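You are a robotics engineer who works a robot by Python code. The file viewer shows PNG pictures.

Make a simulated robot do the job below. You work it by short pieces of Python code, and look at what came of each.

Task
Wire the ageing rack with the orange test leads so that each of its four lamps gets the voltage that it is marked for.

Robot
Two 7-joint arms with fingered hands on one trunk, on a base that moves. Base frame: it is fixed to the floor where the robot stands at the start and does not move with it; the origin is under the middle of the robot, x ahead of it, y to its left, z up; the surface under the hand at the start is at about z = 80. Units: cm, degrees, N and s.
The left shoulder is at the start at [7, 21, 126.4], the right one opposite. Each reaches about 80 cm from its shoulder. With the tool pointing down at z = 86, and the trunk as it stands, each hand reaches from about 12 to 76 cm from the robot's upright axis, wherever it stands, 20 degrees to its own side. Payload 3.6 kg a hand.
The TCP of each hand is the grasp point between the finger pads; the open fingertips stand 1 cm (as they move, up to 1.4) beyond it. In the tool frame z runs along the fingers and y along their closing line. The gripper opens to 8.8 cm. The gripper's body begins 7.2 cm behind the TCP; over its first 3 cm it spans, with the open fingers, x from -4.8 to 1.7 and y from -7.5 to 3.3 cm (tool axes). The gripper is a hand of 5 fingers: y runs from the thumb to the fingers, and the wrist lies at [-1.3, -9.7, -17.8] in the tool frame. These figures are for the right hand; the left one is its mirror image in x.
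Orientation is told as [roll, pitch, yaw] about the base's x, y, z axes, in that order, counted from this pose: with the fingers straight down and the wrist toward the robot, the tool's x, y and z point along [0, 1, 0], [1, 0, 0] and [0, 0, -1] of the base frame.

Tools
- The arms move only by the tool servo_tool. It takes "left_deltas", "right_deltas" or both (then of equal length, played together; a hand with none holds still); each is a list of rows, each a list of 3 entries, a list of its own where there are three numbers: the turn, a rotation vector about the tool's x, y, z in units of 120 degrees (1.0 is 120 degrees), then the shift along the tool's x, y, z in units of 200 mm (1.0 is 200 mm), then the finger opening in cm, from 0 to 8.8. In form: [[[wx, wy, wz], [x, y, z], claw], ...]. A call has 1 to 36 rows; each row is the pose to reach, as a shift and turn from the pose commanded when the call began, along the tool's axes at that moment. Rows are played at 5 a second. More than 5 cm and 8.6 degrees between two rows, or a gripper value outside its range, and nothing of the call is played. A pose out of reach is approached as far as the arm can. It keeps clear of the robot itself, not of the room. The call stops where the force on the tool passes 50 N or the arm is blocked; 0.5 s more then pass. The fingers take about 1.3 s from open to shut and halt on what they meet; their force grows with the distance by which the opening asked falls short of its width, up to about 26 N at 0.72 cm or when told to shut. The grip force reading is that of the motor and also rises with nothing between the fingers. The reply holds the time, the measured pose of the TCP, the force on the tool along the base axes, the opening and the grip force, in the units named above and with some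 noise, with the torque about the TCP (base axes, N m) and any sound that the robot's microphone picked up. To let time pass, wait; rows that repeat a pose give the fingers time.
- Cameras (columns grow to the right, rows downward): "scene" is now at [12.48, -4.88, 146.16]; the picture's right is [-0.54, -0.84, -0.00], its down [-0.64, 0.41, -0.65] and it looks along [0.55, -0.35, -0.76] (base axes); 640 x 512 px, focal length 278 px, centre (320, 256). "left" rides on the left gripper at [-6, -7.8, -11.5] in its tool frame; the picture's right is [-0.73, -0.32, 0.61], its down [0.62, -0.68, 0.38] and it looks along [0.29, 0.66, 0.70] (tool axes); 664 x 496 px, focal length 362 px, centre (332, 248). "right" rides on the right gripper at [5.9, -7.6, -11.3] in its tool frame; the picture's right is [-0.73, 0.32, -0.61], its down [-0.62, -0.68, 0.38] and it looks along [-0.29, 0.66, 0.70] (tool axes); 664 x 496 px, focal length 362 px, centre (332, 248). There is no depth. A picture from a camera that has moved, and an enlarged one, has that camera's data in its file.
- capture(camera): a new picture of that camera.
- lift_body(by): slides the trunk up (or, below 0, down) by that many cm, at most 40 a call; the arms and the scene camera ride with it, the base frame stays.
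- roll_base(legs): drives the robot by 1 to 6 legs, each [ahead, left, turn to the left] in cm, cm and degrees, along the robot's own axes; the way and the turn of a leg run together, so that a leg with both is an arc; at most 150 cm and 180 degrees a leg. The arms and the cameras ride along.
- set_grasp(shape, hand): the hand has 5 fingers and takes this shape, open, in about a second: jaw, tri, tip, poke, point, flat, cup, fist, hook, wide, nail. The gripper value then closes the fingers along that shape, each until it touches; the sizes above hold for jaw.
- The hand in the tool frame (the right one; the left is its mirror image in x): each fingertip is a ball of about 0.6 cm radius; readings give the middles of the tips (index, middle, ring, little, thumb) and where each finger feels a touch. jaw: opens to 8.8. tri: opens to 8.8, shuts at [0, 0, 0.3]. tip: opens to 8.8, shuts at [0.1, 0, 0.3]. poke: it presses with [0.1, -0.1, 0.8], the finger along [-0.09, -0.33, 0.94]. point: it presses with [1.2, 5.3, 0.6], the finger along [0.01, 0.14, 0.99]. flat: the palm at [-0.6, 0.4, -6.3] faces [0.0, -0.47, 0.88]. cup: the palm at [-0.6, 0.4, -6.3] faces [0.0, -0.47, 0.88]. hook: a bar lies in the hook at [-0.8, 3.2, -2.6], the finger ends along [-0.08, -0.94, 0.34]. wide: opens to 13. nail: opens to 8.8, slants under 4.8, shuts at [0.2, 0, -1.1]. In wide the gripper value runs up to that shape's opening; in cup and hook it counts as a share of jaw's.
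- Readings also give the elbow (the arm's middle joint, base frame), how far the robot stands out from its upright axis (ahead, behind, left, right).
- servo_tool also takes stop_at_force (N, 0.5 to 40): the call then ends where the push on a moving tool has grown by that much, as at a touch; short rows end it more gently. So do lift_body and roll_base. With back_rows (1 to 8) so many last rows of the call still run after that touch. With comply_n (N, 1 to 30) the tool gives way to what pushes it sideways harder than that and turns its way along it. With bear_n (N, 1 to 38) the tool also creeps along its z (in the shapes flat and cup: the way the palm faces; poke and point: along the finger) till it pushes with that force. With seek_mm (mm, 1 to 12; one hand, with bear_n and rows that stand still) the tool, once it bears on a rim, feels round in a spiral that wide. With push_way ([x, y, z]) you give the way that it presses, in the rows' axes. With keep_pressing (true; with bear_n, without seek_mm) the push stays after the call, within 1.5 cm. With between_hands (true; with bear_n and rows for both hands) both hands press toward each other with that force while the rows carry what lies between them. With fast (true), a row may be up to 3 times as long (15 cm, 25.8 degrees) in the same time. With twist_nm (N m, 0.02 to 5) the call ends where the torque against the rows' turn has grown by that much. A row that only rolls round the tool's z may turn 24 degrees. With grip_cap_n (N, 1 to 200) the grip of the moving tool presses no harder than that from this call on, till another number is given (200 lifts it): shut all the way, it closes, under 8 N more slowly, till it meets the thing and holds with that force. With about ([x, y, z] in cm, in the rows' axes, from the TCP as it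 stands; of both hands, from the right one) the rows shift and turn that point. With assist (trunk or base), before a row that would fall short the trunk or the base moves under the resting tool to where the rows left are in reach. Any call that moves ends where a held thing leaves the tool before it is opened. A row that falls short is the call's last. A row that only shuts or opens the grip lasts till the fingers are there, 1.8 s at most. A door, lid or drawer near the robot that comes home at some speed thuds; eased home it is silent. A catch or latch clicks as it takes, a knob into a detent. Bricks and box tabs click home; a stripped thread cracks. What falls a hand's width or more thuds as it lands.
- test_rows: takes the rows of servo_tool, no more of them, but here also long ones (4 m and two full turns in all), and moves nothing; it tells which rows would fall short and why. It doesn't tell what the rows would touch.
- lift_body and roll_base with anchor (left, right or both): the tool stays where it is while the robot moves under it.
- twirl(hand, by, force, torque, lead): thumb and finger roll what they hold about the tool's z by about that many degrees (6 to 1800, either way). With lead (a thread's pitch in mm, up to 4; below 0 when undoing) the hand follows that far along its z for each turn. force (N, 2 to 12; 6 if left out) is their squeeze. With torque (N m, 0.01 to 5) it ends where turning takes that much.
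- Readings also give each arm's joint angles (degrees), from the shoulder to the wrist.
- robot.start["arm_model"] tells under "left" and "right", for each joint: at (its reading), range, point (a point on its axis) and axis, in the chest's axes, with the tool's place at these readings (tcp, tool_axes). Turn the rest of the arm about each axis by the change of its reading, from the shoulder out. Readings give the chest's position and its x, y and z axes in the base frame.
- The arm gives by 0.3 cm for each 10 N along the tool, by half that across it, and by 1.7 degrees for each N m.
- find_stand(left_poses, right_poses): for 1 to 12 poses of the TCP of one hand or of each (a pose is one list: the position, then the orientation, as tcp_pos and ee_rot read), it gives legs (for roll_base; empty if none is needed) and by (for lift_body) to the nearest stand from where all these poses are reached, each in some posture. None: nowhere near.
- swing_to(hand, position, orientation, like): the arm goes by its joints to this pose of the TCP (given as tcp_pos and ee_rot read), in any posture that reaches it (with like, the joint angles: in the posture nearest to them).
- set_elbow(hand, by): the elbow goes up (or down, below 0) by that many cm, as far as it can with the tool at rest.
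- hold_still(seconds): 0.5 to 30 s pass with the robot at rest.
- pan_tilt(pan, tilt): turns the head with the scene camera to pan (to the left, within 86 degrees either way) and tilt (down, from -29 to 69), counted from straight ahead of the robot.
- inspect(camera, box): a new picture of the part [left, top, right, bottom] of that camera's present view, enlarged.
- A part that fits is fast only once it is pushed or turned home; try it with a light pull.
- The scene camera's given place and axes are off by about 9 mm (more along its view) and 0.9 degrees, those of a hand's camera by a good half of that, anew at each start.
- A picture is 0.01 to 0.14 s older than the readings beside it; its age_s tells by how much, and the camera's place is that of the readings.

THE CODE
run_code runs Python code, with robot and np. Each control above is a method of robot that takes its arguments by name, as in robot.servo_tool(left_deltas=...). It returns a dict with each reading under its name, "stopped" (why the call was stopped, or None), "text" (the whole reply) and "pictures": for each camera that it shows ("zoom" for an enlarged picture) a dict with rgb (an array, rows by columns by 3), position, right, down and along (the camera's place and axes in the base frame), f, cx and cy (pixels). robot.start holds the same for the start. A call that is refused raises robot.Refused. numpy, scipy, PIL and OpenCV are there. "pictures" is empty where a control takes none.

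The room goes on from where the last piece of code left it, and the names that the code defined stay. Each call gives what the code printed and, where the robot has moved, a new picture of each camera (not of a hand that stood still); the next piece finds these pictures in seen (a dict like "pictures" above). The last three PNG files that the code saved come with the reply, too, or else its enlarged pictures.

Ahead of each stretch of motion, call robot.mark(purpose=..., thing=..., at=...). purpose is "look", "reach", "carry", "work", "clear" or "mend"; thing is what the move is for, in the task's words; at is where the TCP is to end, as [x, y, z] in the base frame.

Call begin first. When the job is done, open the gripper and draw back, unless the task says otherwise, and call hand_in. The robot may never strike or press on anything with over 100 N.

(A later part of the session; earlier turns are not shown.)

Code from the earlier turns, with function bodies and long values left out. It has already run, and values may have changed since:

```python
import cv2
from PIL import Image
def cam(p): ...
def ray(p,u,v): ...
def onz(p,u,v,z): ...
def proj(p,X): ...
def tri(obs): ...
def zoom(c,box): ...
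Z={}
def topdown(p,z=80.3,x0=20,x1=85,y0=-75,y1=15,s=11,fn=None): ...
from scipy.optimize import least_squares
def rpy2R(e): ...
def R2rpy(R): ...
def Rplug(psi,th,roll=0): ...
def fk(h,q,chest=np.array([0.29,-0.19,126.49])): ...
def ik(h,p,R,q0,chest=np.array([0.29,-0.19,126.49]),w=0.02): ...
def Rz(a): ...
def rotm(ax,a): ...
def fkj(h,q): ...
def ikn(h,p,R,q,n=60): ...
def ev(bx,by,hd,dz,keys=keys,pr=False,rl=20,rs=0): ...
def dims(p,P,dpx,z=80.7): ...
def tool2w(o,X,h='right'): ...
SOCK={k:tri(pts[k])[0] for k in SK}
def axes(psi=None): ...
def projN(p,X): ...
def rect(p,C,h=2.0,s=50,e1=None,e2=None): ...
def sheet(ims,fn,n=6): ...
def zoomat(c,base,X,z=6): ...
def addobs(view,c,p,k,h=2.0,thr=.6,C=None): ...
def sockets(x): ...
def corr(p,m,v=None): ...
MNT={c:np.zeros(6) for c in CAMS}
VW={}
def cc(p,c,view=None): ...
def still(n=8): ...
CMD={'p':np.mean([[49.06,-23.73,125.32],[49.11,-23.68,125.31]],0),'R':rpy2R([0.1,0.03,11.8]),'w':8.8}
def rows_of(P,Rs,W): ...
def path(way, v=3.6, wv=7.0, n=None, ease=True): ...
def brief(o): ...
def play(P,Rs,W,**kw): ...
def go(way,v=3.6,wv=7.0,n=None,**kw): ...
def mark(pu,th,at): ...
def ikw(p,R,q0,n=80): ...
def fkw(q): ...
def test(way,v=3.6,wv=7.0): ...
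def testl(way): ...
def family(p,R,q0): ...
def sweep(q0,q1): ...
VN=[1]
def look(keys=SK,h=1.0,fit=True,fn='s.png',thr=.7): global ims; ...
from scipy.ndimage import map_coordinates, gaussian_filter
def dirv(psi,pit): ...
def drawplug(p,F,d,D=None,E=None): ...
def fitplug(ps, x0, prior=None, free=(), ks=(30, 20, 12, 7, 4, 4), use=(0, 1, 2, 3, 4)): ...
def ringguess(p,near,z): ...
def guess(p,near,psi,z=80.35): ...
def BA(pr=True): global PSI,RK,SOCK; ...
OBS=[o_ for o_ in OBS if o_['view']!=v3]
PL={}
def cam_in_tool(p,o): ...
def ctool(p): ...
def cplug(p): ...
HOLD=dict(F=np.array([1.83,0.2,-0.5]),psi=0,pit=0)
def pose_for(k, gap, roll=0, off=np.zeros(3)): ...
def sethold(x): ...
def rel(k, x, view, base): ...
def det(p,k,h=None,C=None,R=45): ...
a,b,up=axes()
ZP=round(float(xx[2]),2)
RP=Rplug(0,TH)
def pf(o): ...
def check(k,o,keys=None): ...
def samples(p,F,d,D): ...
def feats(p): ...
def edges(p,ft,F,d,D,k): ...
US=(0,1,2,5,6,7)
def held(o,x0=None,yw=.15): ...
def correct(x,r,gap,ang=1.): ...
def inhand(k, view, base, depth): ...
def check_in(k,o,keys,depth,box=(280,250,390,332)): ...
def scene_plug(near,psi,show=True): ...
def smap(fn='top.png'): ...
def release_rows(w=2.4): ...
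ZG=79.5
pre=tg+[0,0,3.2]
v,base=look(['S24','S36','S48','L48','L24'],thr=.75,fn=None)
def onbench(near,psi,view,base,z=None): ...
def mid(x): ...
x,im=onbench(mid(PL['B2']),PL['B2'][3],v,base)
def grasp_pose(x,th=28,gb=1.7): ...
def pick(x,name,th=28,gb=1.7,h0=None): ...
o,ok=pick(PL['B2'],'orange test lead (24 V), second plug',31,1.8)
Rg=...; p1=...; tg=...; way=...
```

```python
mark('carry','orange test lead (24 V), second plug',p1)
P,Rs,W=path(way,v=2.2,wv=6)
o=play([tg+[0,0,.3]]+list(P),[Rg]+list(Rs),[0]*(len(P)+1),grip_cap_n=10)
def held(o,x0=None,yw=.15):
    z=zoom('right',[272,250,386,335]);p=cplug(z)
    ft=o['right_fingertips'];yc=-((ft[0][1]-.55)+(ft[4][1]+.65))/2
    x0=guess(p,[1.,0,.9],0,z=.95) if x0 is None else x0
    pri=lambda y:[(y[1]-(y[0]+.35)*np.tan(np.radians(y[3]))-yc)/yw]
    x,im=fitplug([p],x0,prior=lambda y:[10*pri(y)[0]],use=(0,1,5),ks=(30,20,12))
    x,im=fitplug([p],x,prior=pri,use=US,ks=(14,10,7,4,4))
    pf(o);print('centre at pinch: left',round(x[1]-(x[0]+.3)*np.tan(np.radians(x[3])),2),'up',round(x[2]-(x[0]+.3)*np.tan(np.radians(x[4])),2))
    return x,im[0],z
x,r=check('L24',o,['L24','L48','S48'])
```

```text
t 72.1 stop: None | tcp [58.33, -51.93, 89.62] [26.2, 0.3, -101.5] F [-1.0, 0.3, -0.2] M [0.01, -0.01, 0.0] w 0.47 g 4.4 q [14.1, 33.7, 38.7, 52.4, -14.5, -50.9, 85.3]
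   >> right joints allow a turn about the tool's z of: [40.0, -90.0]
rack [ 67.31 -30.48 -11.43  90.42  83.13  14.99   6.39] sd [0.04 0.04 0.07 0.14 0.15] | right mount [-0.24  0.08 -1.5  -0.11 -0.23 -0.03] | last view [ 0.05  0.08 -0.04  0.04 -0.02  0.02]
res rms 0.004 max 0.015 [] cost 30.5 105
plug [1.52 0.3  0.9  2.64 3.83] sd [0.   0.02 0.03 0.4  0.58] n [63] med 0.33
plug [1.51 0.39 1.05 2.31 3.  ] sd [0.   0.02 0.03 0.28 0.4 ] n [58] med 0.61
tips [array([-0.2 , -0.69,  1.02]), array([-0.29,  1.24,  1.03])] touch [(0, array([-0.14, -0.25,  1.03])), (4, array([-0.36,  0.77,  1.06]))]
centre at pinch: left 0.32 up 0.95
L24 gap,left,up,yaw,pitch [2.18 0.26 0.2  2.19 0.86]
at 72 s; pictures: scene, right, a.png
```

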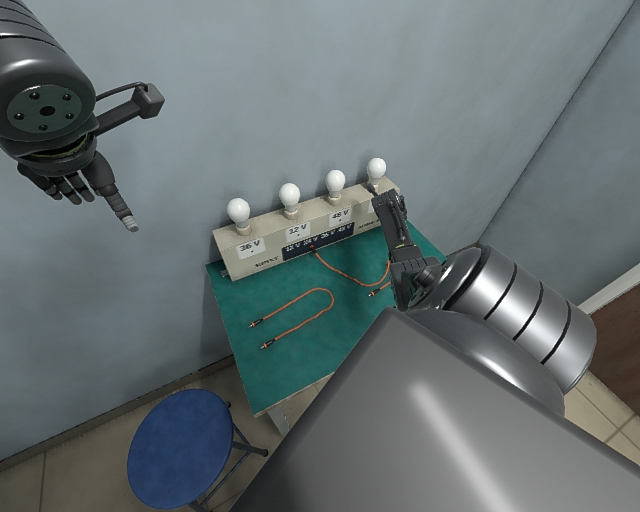

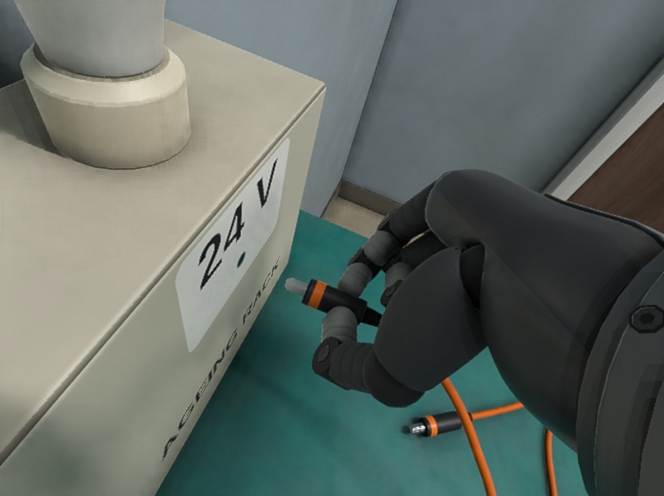

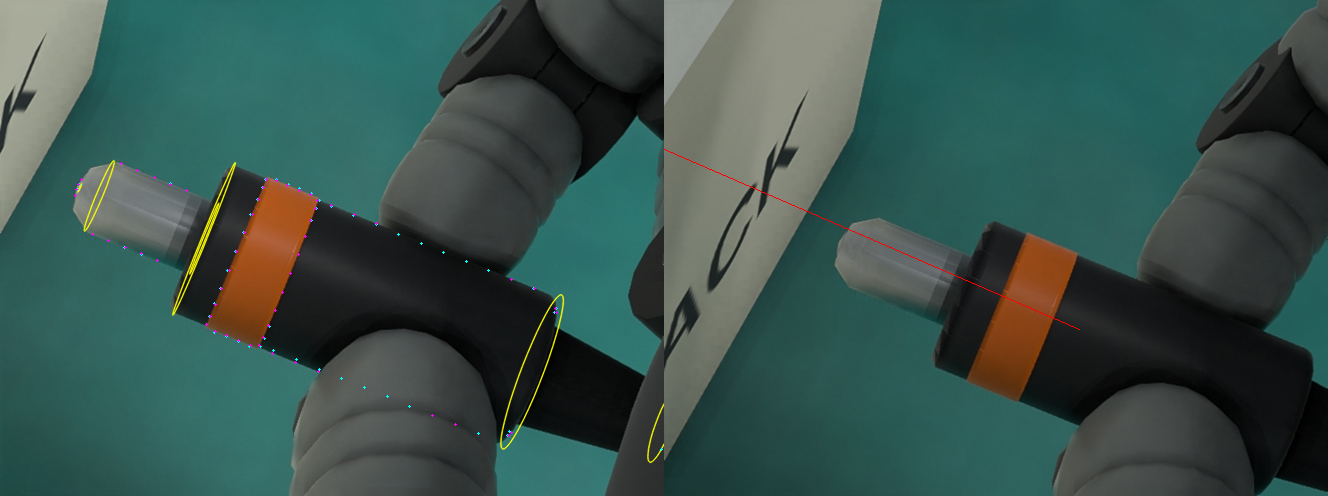

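```python
REF={}
def mkref(k,p):
    a,b,up=axes();uv,sc_,_=det(p,k,R=12);o_,d=ray(p,*uv);C=o_+d*((SOCK[k]-o_)@a)/(d@a)
    gx=np.arange(-4.9,4.91,.06);gy=np.arange(3.1,-2.3,-.06)
    X=C-gx[None,:,None]*b+gy[:,None,None]*up;u,v=projN(p,X)
    im=cv2.remap(p['rgb'].astype('f4').mean(2),(u-.5).astype('f4'),(v-.5).astype('f4'),cv2.INTER_CUBIC)
    REF[k]=(im,X-C);return cv2.cvtColor(np.clip(im,0,255).astype('u1'),cv2.COLOR_GRAY2RGB)
sb=cc(robot.capture(camera='scene')['pictures']['scene'],'scene')
out=[mkref(k,cc(zoomat('scene',sb,SOCK[k],6),'scene')) for k in('L36','L12','L48')]+[mkref('L24',cc(Z['s4'],'scene','s1'))]
def refine(k,v,base):
    ref,dX=REF[k];X=SOCK[k]+dX;bc=cc(base,'right',v);u,w=projN(bc,X)
    box=[max(0,u.min()-8),max(0,w.min()-8),min(663,u.max()+8),min(495,w.max()+8)]
    z=zoom('right',[int(t) for t in box]);g=z['rgb'].astype('f4').mean(2)
    ob=[o_ for o_ in OBS if o_['view']==v]
    def hp(im,s): 
        h=gaussian_filter(im,s)-gaussian_filter(im,9);return h/np.sqrt(gaussian_filter(h*h,18)+9)
    def cur(y):
        u,w=projN(corr(z,MNT['right'],y),X);return map_coordinates(g,[w-.5,u-.5],order=1,mode='nearest')
    y=VW[v].copy()
    for s in(3,1.6):
        hr=hp(ref,s)
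        def f(y):
            r=[(hp(cur(y),s)-hr)[::2,::2].ravel()*.35,y/[.08,.08,.08,.09,.09,.09]]
            for o_ in ob: r.append((proj(corr(o_['p'],MNT['right'],y),SOCK[o_['k']])-o_['uv'])/1.5)
            return np.concatenate(r)
        y=least_squares(f,y,loss='soft_l1',f_scale=.3,diff_step=None,jac=lambda y:np.stack([(f(y+e)-f(y-e))/.006 for e in np.eye(6)*.003],1),max_nfev=15).x
    print('view offset',VW[v],'->',y,'corr',np.corrcoef(hp(cur(y),1.6).ravel(),hr.ravel())[0,1].round(2));VW[v]=y
    return np.stack([ref,cur(y),cur(y)],-1).clip(0,255).astype('u1')
v='r%d'%VN[0];base=robot.capture(camera='right')['pictures']['right']
out.append(refine('L24',v,base));r=rel('L24',x,v,base)
sheet([cv2.resize(i,None,fx=2,fy=2) for i in out],'a.png',3)
```

```text
view offset [ 0.05  0.08 -0.04  0.04 -0.02  0.02] -> [ 0.02  0.1  -0.04  0.01 -0.04  0.04] corr 0.98
L24 gap,left,up,yaw,pitch [2.2  0.27 0.2  2.22 0.89]
at 72 s; pictures: a.png
```

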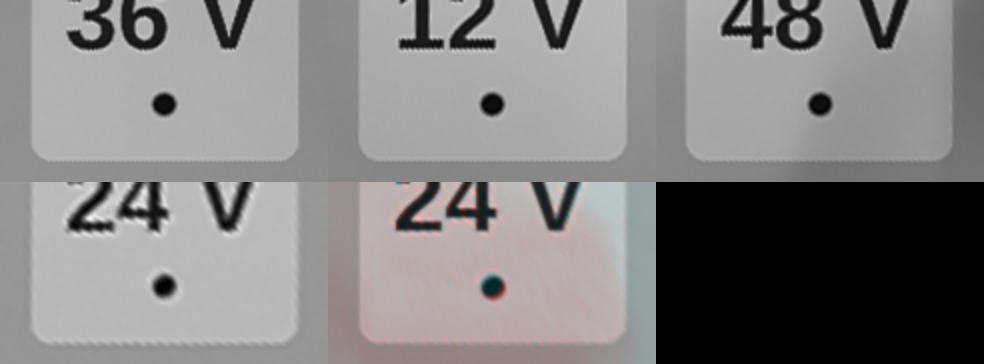

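```python
def check(k,o,keys=None):
    v,base=look(keys or [k],thr=.75,fn=None)
    if k in REF:
        try: refine(k,v,base)
        except Exception as e: print('refine',e)
    x,im,z=held(o);r=rel(k,x,v,base)
    zz=zoom('right',[255,240,370,326]);pw=cc(zz,'right',v);im2=zz['rgb'].copy();a,b,up=axes()
    cv2.line(im2,tuple(proj(pw,SOCK[k]).astype(int)),tuple(proj(pw,SOCK[k]-4*a).astype(int)),(255,0,0),1)
    sheet([im,im2],'a.png');return x,r
a,b,up=axes()
p1,R1=correct(x,r,.25,.8)
mark('carry','orange test lead (24 V), second plug',p1)
o=go([(p1,R1,0)],v=.8,grip_cap_n=10)
x,r=check('L24',o,['L24'])
```

```text
t 74.0 stop: None | tcp [60.07, -52.49, 89.42] [25.2, -0.1, -103.2] F [0.0, 0.1, -0.5] M [0.01, 0.0, -0.01] w 0.48 g 4.7 q [21.4, 36.2, 35.6, 42.2, -19.1, -48.8, 88.7]
   >> right joints allow a turn about the tool's z of: [20.0, -60.0]
rack [ 67.31 -30.49 -11.45  90.44  83.15  14.99   6.39] sd [0.04 0.04 0.07 0.14 0.14] | right mount [-0.24  0.07 -1.51 -0.11 -0.22 -0.01] | last view [ 0.05  0.   -0.    0.   -0.02  0.01]
res rms 0.004 max 0.016 [] cost 30.8 106
view offset [ 0.05  0.   -0.    0.   -0.02  0.01] -> [ 0.01  0.01 -0.   -0.01 -0.11  0.02] corr 0.91
plug [1.53 0.25 0.86 2.76 4.55] sd [0.   0.02 0.03 0.38 0.55] n [62] med 0.24
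plug [1.51 0.39 1.08 2.32 3.56] sd [0.   0.02 0.03 0.29 0.43] n [57] med 0.76
tips [array([-0.2 , -0.69,  1.02]), array([-0.28,  1.11,  1.12])] touch [(0, array([-0.17, -0.31,  1.05])), (4, array([-0.38,  0.83,  1.1 ]))]
centre at pinch: left 0.32 up 0.97
L24 gap,left,up,yaw,pitch [ 0.32 -0.05  0.08  0.47  0.58]
at 74 s; pictures: scene, right, a.png
```

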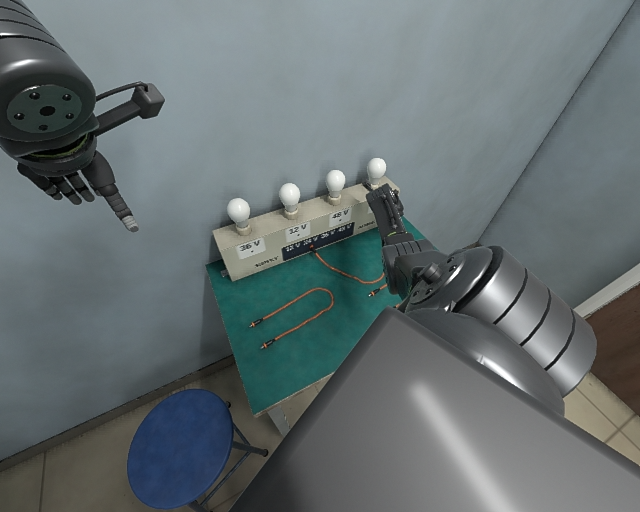

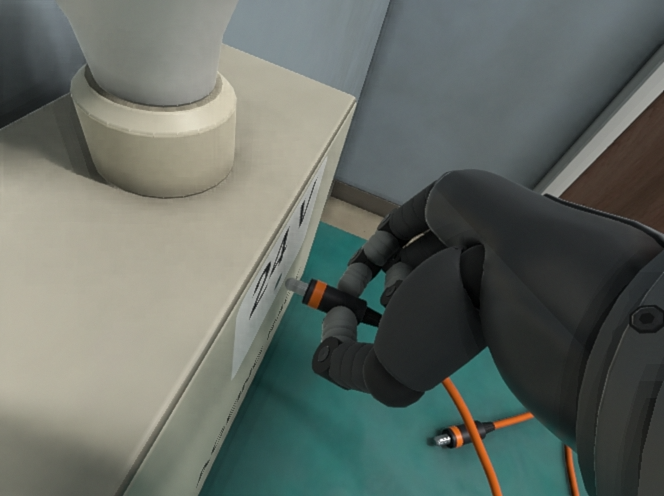

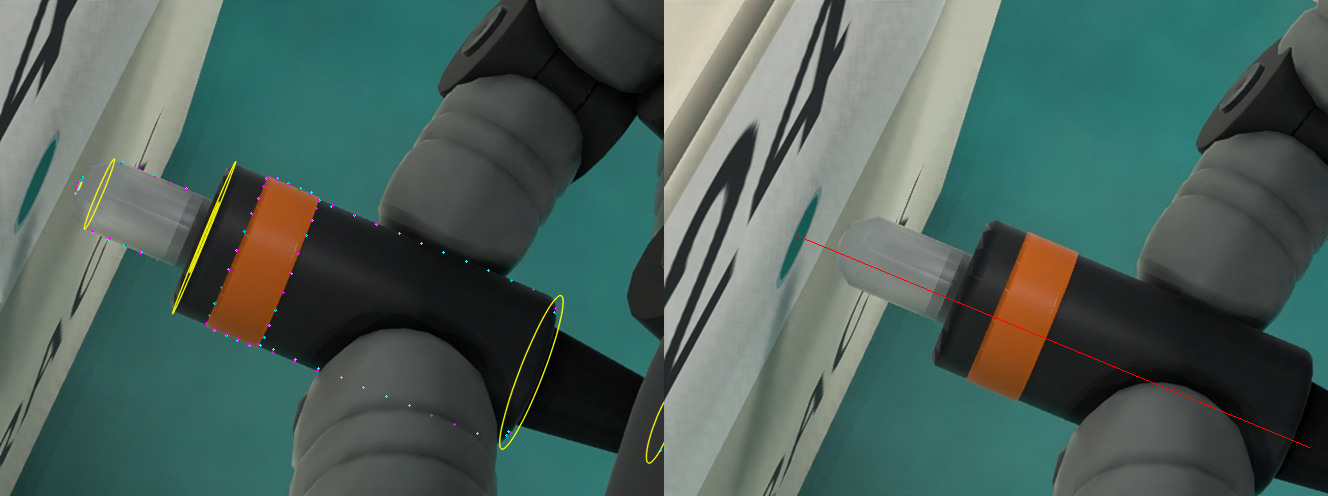

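```python
def feed(k,x,r,name,keys,depth=.42):
    r=r.copy();r[1:3]*=.8
    p1,R1=correct(x,r,-depth,.5);a,b,up=axes()
    mark('work',name,p1+.6*a)
    ds=[d for d in(depth+.15,depth,depth-.14,depth-.28,0) if d<r[0]+depth-.03]
    o=play([p1-d*a for d in ds],[R1]*len(ds),[0]*len(ds),grip_cap_n=10,stop_at_force=5)
    return (o,)+check_in(k,o,keys,.3,box=(272,250,386,335))
o,x,r=feed('L24',x,r,'orange test lead (24 V), second plug into the 24 V lamp socket',['L24'])
```

```text
t 75.6 stop: None | tcp [60.74, -52.57, 89.4] [25.2, -0.1, -103.3] F [-2.7, -0.3, 0.2] M [-0.02, -0.04, -0.02] w 0.5 g 9.7 q [24.2, 37.2, 34.4, 38.0, -20.4, -47.2, 89.6]
   >> right joints allow a turn about the tool's z of: [10.0, -60.0]
rack [ 67.31 -30.49 -11.45  90.44  83.15  14.99   6.39] sd [0.04 0.04 0.07 0.14 0.14] | right mount [-0.24  0.07 -1.51 -0.11 -0.22 -0.01] | last view [ 0.05  0.   -0.    0.   -0.02  0.01]
res rms 0.004 max 0.016 [] cost 30.8 106
plug [1.35 0.63 0.93 5.07 5.15] sd [0.   0.02 0.03 0.52 0.4 ] n [24] med 0.29
tips [array([-0.13, -0.62,  1.06]), array([-0.5 ,  1.22,  1.11])] touch [(0, array([-0.09, -0.37,  0.98])), (4, array([-0.29,  0.72,  0.97]))]
L24 gap,left,up,yaw,pitch [-0.09  0.11  0.01  3.03  2.06]
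at 76 s; pictures: scene, right, a.png
```

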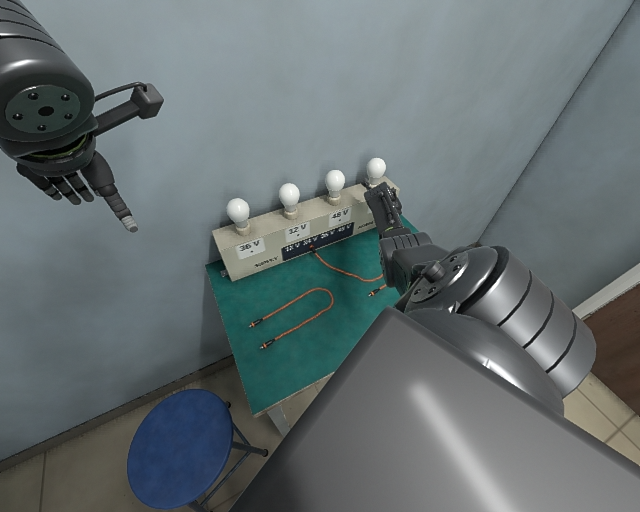

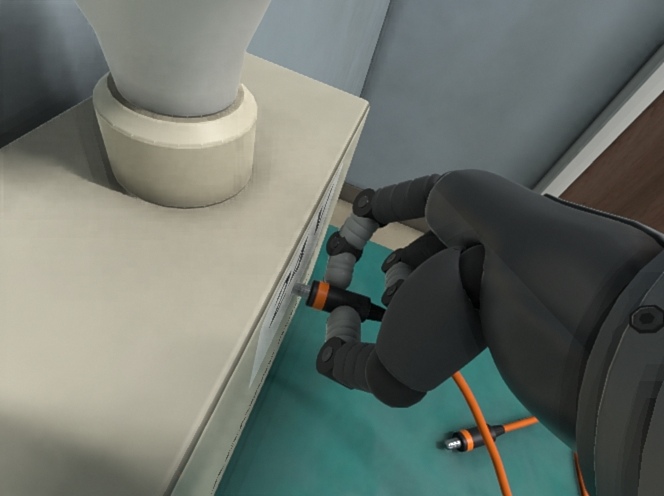

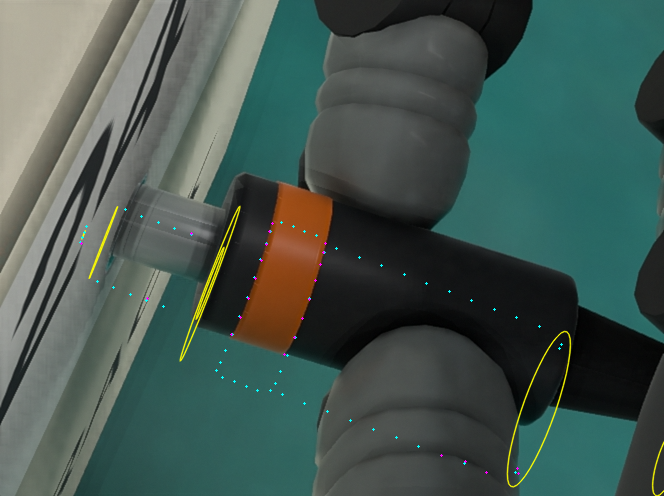

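```python
def fit_free(o,box=(272,250,386,335),use=(0,1,2,6)):
    z=zoom('right',list(box));p=cplug(z)
    x0=guess(p,[.9,0,.9],0,z=.95)
    pri=lambda y:[(y[1]-(y[0]+.35)*np.tan(np.radians(y[3]))-.25)/.15]
    x,im=fitplug([p],x0,prior=lambda y:[10*pri(y)[0]],use=(0,1),ks=(30,20,12))
    x,im=fitplug([p],x,prior=pri,use=use,ks=(20,14,10,7,4,4));return x,im[0],z
def check_in(k,o,keys=None):
    # plug against the socket while the pin is in it; the camera's place comes from the commanded and read poses
    v,base=look(keys or [k],thr=.75,fn=None)
    x,im,z=fit_free(o);pf(o);r=rel(k,x,v,base);sheet([im],'a.png');return x,r
x,r=check_in('L24',o)
print(robot.capture(camera='right')['pictures']['right']['age_s'])
```

```text
rack [ 67.31 -30.49 -11.45  90.44  83.15  14.99   6.39] sd [0.04 0.04 0.07 0.14 0.14] | right mount [-0.24  0.07 -1.51 -0.11 -0.22 -0.01] | last view [ 0.05  0.   -0.    0.   -0.02  0.01]
res rms 0.004 max 0.016 [] cost 30.8 106
plug [1.38 0.44 1.09 9.51 5.56] sd [0.01 0.04 0.05 0.47 0.62] n [58] med 0.48
plug [1.36 0.43 1.08 8.43 2.67] sd [0.   0.04 0.06 0.38 0.68] n [56] med 0.49
tips [array([-0.13, -0.62,  1.06]), array([-0.5 ,  1.22,  1.11])] touch [(0, array([-0.09, -0.37,  0.98])), (4, array([-0.29,  0.72,  0.97]))]
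L24 gap,left,up,yaw,pitch [-0.21  0.    0.09  6.13 -0.36]
0.024
at 76 s; pictures: a.png
```

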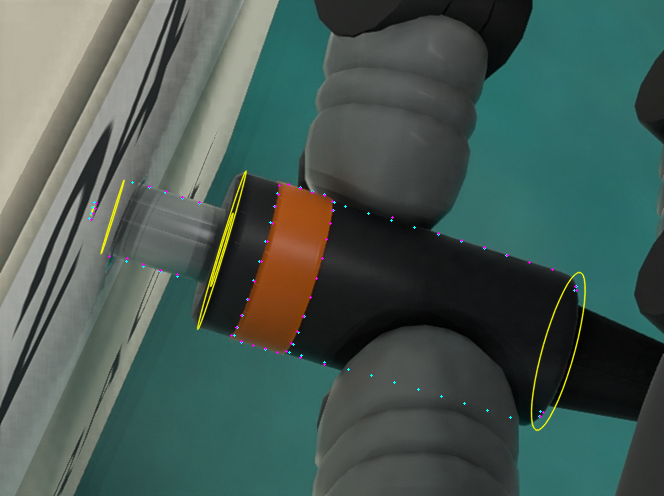

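```python
p0=CMD['p'].copy();R1=CMD['R'];p1=p0+.07*b
o=play([p1+.12*a,p1+.25*a,p1+.38*a],[R1]*3,[0]*3,grip_cap_n=10,stop_at_force=6)
x,r=check_in('L24',o)
```

```text
t 77.8 stop: stopped in row 3 (right hand): the force on the tool changed by as much as was asked; the commanded pose now lies on the row's line, as far along as the tool got | tcp [60.95, -52.63, 89.45] [25.1, 0.2, -103.7] F [-3.1, 0.7, -1.0] M [-0.02, 0.0, -0.01] w 0.46 g 10.3 q [25.7, 37.7, 33.8, 35.8, -21.2, -46.7, 90.4]
   >> right joints allow a turn about the tool's z of: [10.0, -60.0]
   >> stopped in row 3 (right hand): the force on the tool changed by as much as was asked; the commanded pose now lies on the row's line, as far along as the tool got
rack [ 67.31 -30.49 -11.45  90.44  83.15  14.99   6.39] sd [0.04 0.04 0.07 0.14 0.14] | right mount [-0.24  0.07 -1.51 -0.11 -0.22 -0.01] | last view [ 0.05  0.   -0.    0.   -0.02  0.01]
res rms 0.004 max 0.016 [] cost 30.8 106
plug [1.16 0.27 0.91 0.84 8.59] sd [0.   0.02 0.03 0.41 0.57] n [59] med 0.17
plug [ 1.13  0.33  0.99 -0.29  5.84] sd [0.   0.04 0.07 0.41 0.76] n [55] med 0.58
tips [array([ 0.1 , -0.58,  1.19]), array([-0.39,  1.21,  1.21])] touch [(0, array([ 0.49, -0.15,  0.97])), (4, array([-0.06,  0.85,  0.96]))]
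L24 gap,left,up,yaw,pitch [-0.28 -0.08  0.04 -2.38  2.75]
at 78 s; pictures: scene, right, a.png
```

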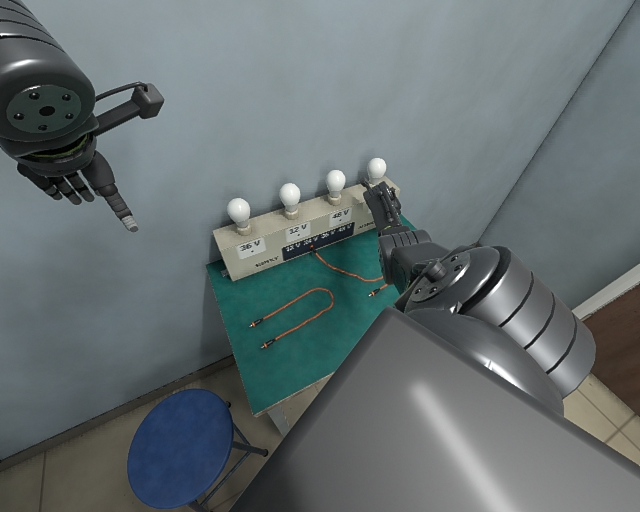

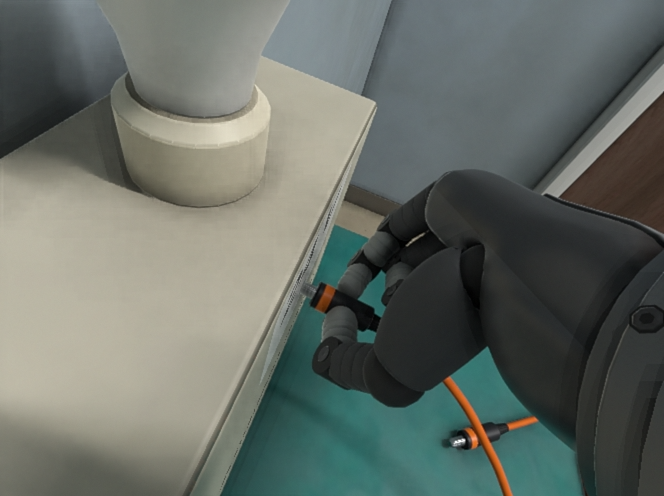

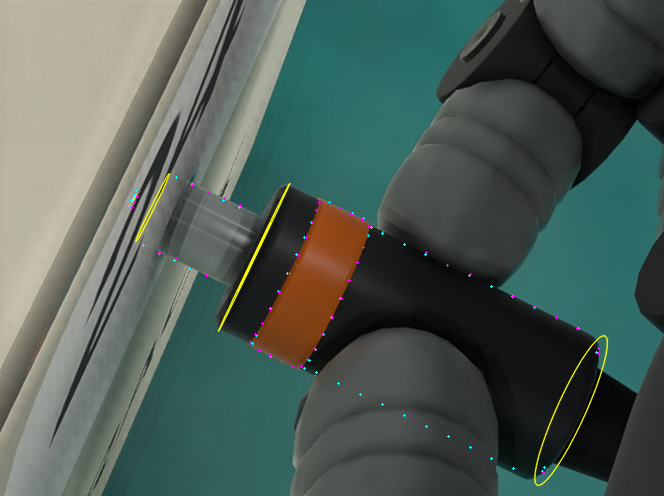

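```python
p0=CMD['p'].copy();R1=CMD['R'];p1=p0-.04*b+.05*up
ds=[.2,.4,.58,.76,.95]
o=play([p1+d*a for d in ds],[R1]*len(ds),[0]*len(ds),grip_cap_n=20,stop_at_force=20)
x,r=check_in('L24',o)
```

```text
t 79.6 stop: None | tcp [61.8, -52.59, 89.59] [25.1, 0.1, -103.5] F [-11.0, 6.1, 0.4] M [-0.06, -0.1, 0.02] w 0.45 g 20.0 q [30.8, 39.4, 31.5, 27.9, -23.7, -43.3, 92.2]
   >> right joints allow a turn about the tool's z of: [0.0, -50.0]
rack [ 67.31 -30.49 -11.45  90.44  83.15  14.99   6.39] sd [0.04 0.04 0.07 0.14 0.14] | right mount [-0.24  0.07 -1.51 -0.11 -0.22 -0.01] | last view [ 0.05  0.   -0.    0.   -0.02  0.01]
res rms 0.004 max 0.016 [] cost 30.8 106
plug [0.88 0.33 1.02 4.35 9.5 ] sd [0.01 0.02 0.03 0.48 1.09] n [44] med 0.26
plug [0.84 0.33 1.   2.77 4.41] sd [0.   0.04 0.06 0.4  0.6 ] n [43] med 0.28
tips [array([-0.2 , -0.63,  1.01]), array([-0.48,  1.16,  1.06])] touch [(0, array([-0.21, -0.22,  0.85])), (4, array([-0.21,  0.78,  0.8 ]))]
L24 gap,left,up,yaw,pitch [-0.79 -0.03 -0.03  0.64  1.14]
at 80 s; pictures: scene, right, a.png
```

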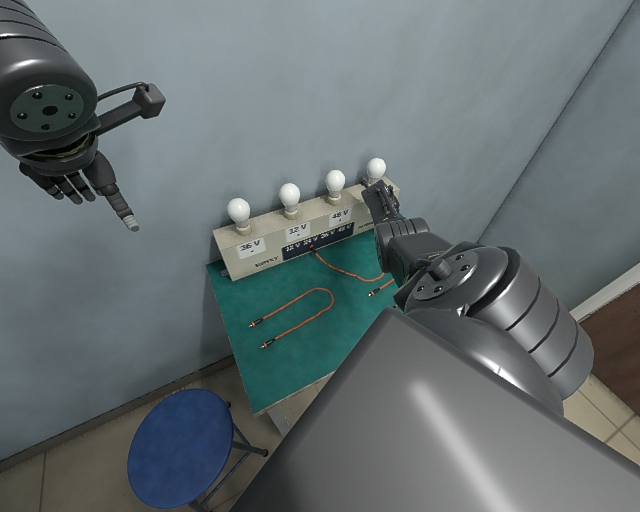

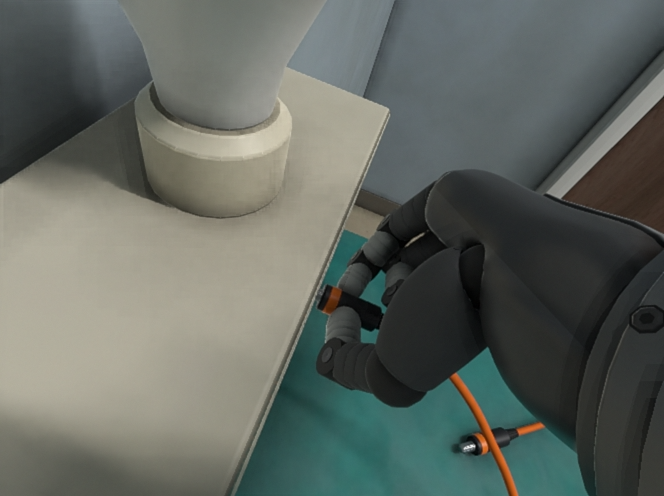

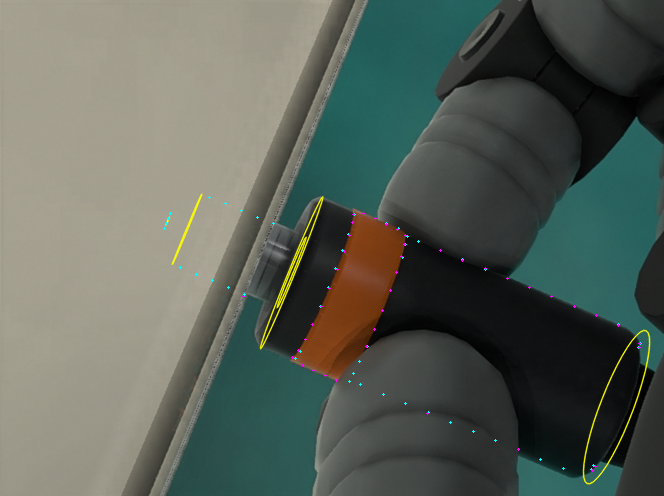

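```python
p0=CMD['p'].copy();R1=CMD['R'];p1=p0+.1*b
ds=[.08,.22,.36]
o=play([p1+d*a for d in ds],[R1]*len(ds),[0]*len(ds),grip_cap_n=23,stop_at_force=10)
x,r=check_in('L24',o)
```

```text
t 80.6 stop: None | tcp [61.95, -52.67, 89.41] [25.1, 0.1, -103.5] F [-15.0, 6.1, 0.3] M [-0.05, -0.11, 0.04] w 0.45 g 23.4 q [32.8, 40.1, 30.6, 24.7, -24.8, -42.1, 93.2]
   >> right joints allow a turn about the tool's z of: [0.0, -50.0]
   >> heard: snap
rack [ 67.3  -30.48 -11.46  90.47  83.18  14.98   6.39] sd [0.04 0.04 0.06 0.14 0.14] | right mount [-0.23  0.05 -1.52 -0.11 -0.21 -0.01] | last view [ 0.02 -0.14  0.07 -0.05 -0.    0.01]
res rms 0.004 max 0.013 [] cost 33.6 107
plug [0.86 0.31 1.07 3.74 9.67] sd [0.01 0.02 0.04 0.49 1.09] n [45] med 0.33
plug [0.82 0.29 1.02 2.24 4.51] sd [0.   0.04 0.06 0.38 0.63] n [41] med 0.45
tips [array([-0.2 , -0.63,  1.01]), array([-0.58,  1.06,  1.  ])] touch [(0, array([-0.18, -0.32,  0.76])), (4, array([-0.3 ,  0.81,  0.89]))]
L24 gap,left,up,yaw,pitch [-0.85 -0.12  0.12  0.08  1.32]
at 81 s; pictures: scene, a.png
```

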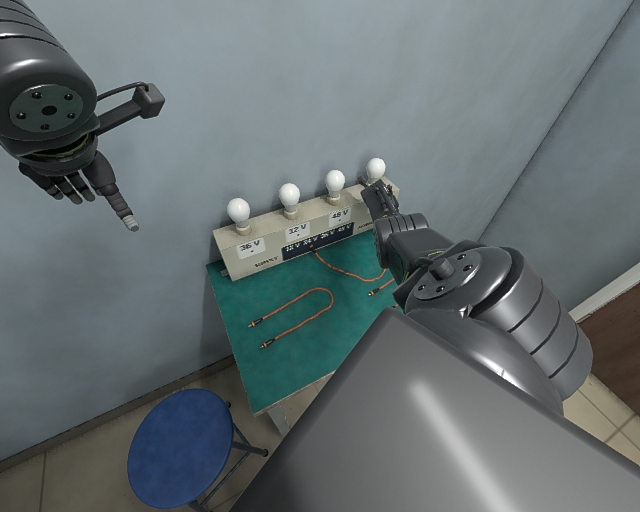

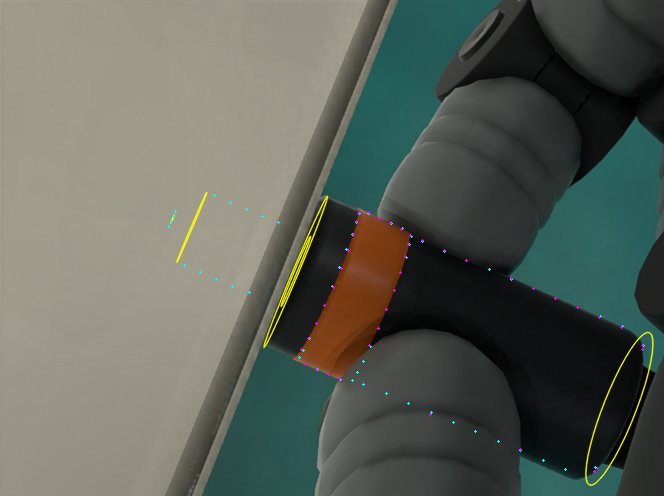

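```python
OBS.pop();BA()
smap()
zz=zoom('right',[380,330,600,496]);Image.fromarray(zz['rgb']).save('b.png')
bc=cc(robot.capture(camera='right')['pictures']['right'],'right');print(onz(bc,482,441,80.7))
xa,ia=scene_plug([56.4,1.5,80.56],88);xb,ib=scene_plug([49.2,2,80.56],88);PL['A1']=xa;PL['A2']=xb
```

```text
rack [ 67.31 -30.49 -11.45  90.44  83.15  14.99   6.39] sd [0.04 0.04 0.07 0.14 0.14] | right mount [-0.24  0.07 -1.51 -0.11 -0.22 -0.01] | last view [ 0.05  0.   -0.    0.   -0.02  0.01]
res rms 0.004 max 0.016 [] cost 30.8 106
[ 49.83 -50.75  80.7 ]
plug [56.45  2.5  80.56 85.61  0.48] sd [0.02 0.01 0.   0.82 0.3 ] n [72] med 0.16
plug [49.17  3.04 80.56 85.82  0.47] sd [0.02 0.01 0.   0.75 0.3 ] n [72] med 0.17
at 81 s; pictures: top.png, b.png
```

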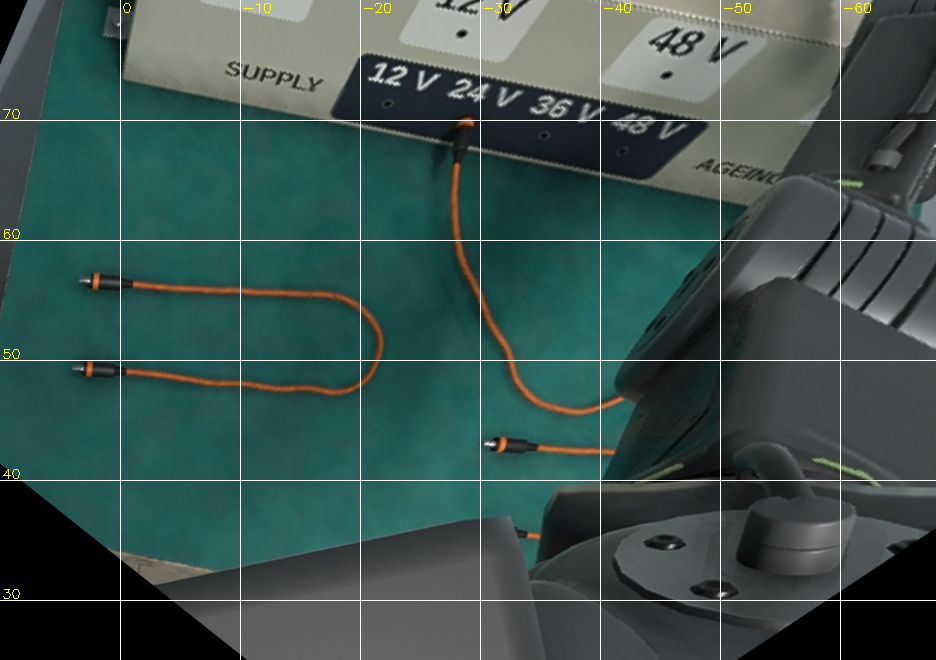

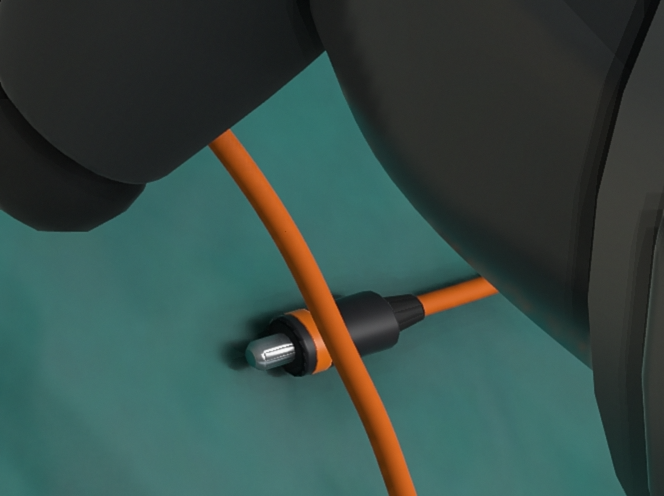

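```python
o=release_rows()
tg,Rg=grasp_pose(PL['A1'],29,1.8);pre=tg+[0,0,3.0]
way=[(CMD['p']-3.*a+2.6*up,CMD['R'],2.4),(np.array([54.5,-36,93.]),Rplug(18,28),2.4),(np.array([56,-7,87.]),Rplug(72,29),2.4),(pre,Rg,2.4)]
r_=test(way,v=4,wv=7)
if 'every row' in r_['text']:
    mark('reach','orange test lead (36 V), first plug',tg)
    o=go(way,v=4,wv=7)
    v,base=look(['L36','L12','S12'],thr=.75,fn=None)
    x,im=onbench(mid(PL['A1']),PL['A1'][3],v,base);PL['A1']=x
    zz=zoom('scene',[350,220,450,300]);sheet([im,zz['rgb']],'a.png')
```

```text
t 82.7 stop: None | tcp [62.06, -52.63, 90.34] [25.1, 0.1, -103.5] F [-0.1, 0.2, 0.7] M [-0.01, -0.01, 0.01] w 2.45 g 0.1 q [27.9, 38.3, 33.0, 34.7, -21.7, -47.2, 90.0]
   >> right joints allow a turn about the tool's z of: [10.0, -60.0]
20 rows: every row is in reach
t 87.9 stop: None | tcp [56.46, 1.06, 82.28] [28.8, 0.0, -4.0] F [-0.5, -1.3, -0.1] M [-0.03, 0.02, -0.01] w 2.44 g 0.2 q [-6.1, 20.7, -7.9, 90.5, 30.6, -36.8, 27.3]
   >> right joints allow a turn about the tool's z of: [60.0, -20.0]
rack [ 67.31 -30.48 -11.45  90.45  83.15  14.99   6.39] sd [0.04 0.04 0.07 0.14 0.14] | right mount [-0.24  0.07 -1.52 -0.11 -0.22 -0.01] | last view [-0.   -0.01  0.02 -0.01 -0.01 -0.01]
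res rms 0.004 max 0.016 [] cost 30.9 107
plug [56.54  2.42 80.56 85.53 -0.23] sd [0.   0.   0.01 0.28 0.45] n [65] med 0.12
at 88 s; pictures: scene, right, a.png
```

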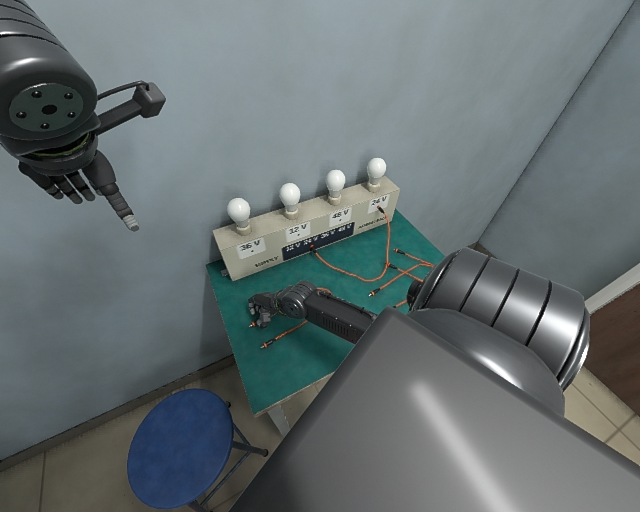

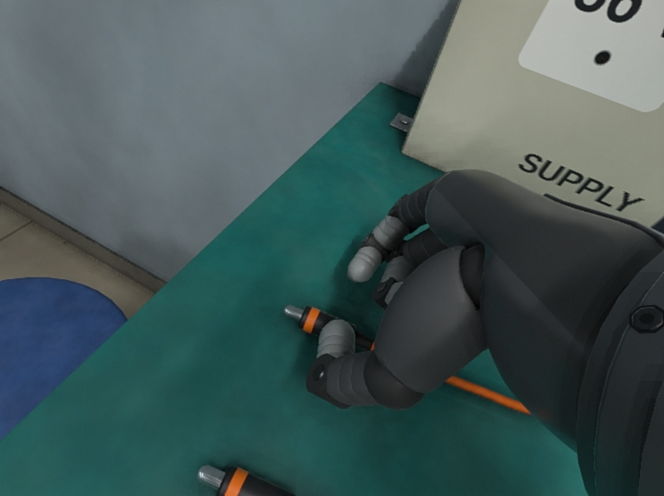

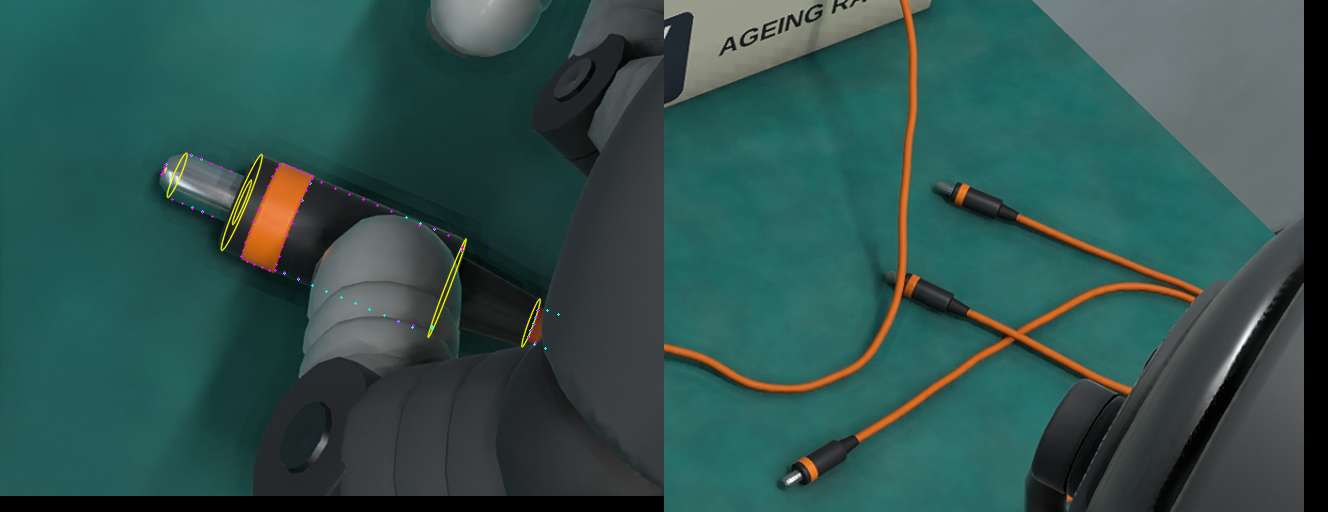

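```python
o,ok=pick(PL['A1'],'orange test lead (36 V), first plug',29,1.8)
def carry(k,name,mids,pit=1.,gap=1.8,v=2.6,keys=None):
    tg=CMD['p'].copy();Rg=CMD['R'];a,b,up=axes()
    HOLD.update(F=np.array([1.52,.3,.97]),psi=1.5,pit=pit)
    p1,R1=pose_for(k,gap)
    way=[(tg+[0,0,1.3],Rg,0)]+[(np.array(p,float),R,0) for p,R in mids]+[(p1,R1,0)]
    P,Rs,W=path(way,v=v,wv=6.5);P=[tg+[0,0,.3]]+list(P);Rs=[Rg]+list(Rs)
    t=robot.test_rows(right_deltas=rows_of(P+[p1+(gap+1.5)*a],Rs+[R1],[0]*(len(P)+1)))['text'].split('\n')[0];print(len(P),t)
    if 'every row' not in t: return None,None,None
    mark('carry',name,p1)
    o=play(P,Rs,[0]*len(P),grip_cap_n=8)
    return (o,)+check(k,o,keys)
if ok:
    o,x,r=carry('S36','orange test lead (36 V), first plug',[([57,-3,85.],Rplug(72,29)),([59.5,-20,87.5],Rplug(22,29)),([61.3,-31.5,85.5],Rplug(-9,28))],keys=['S24','S36','S48','L48','L12'])
```

```text
t 90.3 stop: stopped in row 5 (right hand): the force on the tool changed by as much as was asked; the commanded pose now lies on the row's line, as far along as the tool got | tcp [56.59, 0.9, 79.64] [28.8, -0.1, -4.0] F [0.2, -0.4, 1.9] M [-0.03, 0.04, 0.0] w 2.26 g 0.2 q [-4.5, 20.5, -9.8, 83.7, 33.0, -31.7, 24.4]
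   >> right joints allow a turn about the tool's z of: [70.0, -10.0]
   >> stopped in row 5 (right hand): the force on the tool changed by as much as was asked; the commanded pose now lies on the row's line, as far along as the tool got
tips [array([-0.19, -1.75,  0.98]), array([-0.39,  1.78,  1.09])] touch [(0, array([-0.38, -1.39,  0.35])), (4, array([-0.34,  1.65,  0.3 ]))]
at 90 s; pictures: scene, right
```

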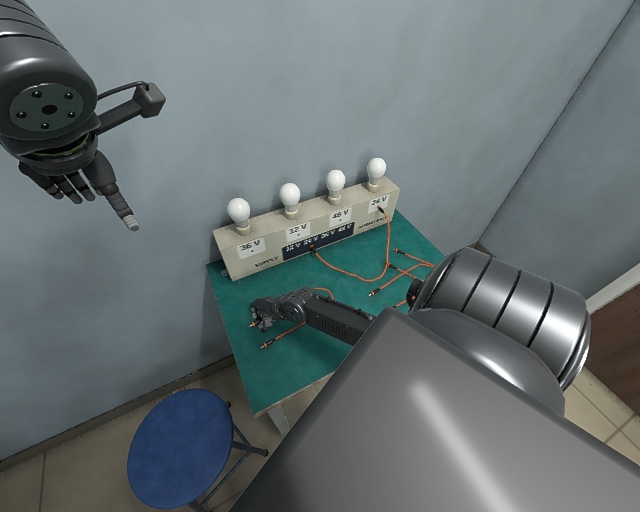

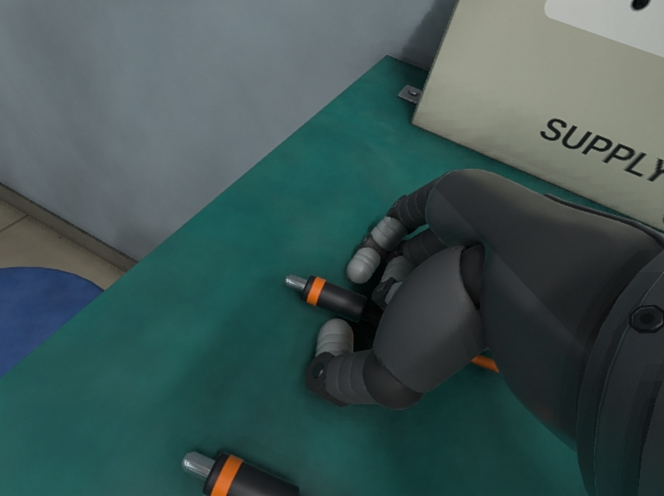

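```python
def pick(x,name,th=28,gb=1.7,down=True):
    tg,Rg=grasp_pose(x,th,gb);tg[2]+=.04;mark('reach',name,tg)
    if down:
        h0=CMD['p'][2]-tg[2];hs=[h for h in(2.2,1.2,.55,.2,0) if h<h0-.4]
        o=play([tg+[0,0,h] for h in hs],[Rg]*len(hs),[2.3]*len(hs),stop_at_force=7);pf(o)
        if o['stopped'] and o['right_tcp_pos'][2]>tg[2]+.3: return o,False
    CMD.update(p=tg.copy(),R=Rg)
    o=play([tg,tg],[Rg]*2,[0,0],grip_cap_n=8);pf(o)
    t=o.get('right_touch');return o,bool(t and t[0] and t[4])
o,ok=pick(PL['A1'],'orange test lead (36 V), first plug',29,1.8,down=False)
if ok:
    o,x,r=carry('S36','orange test lead (36 V), first plug',[([57,-3,85.],Rplug(72,29)),([59.5,-20,87.5],Rplug(22,29)),([61.3,-31.5,85.5],Rplug(-9,28))],keys=['S24','S36','S48','L48','L12'])
```

```text
t 91.3 stop: None | tcp [56.56, 0.95, 79.59] [28.8, 0.0, -4.0] F [0.8, -0.4, 1.2] M [-0.03, 0.01, 0.0] w 0.85 g 8.0 q [-4.5, 20.4, -9.8, 83.7, 32.9, -31.6, 24.5]
   >> right joints allow a turn about the tool's z of: [70.0, -10.0]
tips [array([-0.12, -0.78,  1.06]), array([-0.36,  1.28,  1.06])] touch [(0, array([-0.28, -0.61,  0.72])), (4, array([-0.32,  0.97,  0.73]))]
23 every row is in reach
t 96.5 stop: None | tcp [62.57, -32.84, 82.37] [27.0, -0.1, -102.5] F [0.4, 0.5, -0.2] M [-0.03, -0.02, 0.01] w 0.43 g 3.7 q [14.6, 15.0, 23.9, 60.3, -35.1, -58.4, 111.2]
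   >> right joints allow a turn about the tool's z of: [70.0, -160.0]
rack [ 67.31 -30.48 -11.45  90.45  83.15  14.99   6.39] sd [0.04 0.04 0.07 0.14 0.14] | right mount [-0.24  0.07 -1.52 -0.11 -0.22 -0.02] | last view [-0.03 -0.   -0.06  0.01  0.    0.01]
res rms 0.004 max 0.015 [] cost 31.5 110
plug [1.61 0.26 0.85 1.54 3.9 ] sd [0.   0.02 0.03 0.39 0.58] n [64] med 0.42
plug [1.59 0.3  0.93 0.89 2.39] sd [0.   0.01 0.02 0.24 0.32] n [62] med 0.44
tips [array([-0.21, -0.65,  1.  ]), array([-0.31,  1.18,  1.06])] touch [(0, array([-0.24, -0.25,  0.81])), (4, array([-0.29,  0.79,  1.  ]))]
centre at pinch: left 0.28 up 0.85
S36 gap,left,up,yaw,pitch [ 1.78  0.28  0.1  -0.27  1.2 ]
at 96 s; pictures: scene, right, a.png
```

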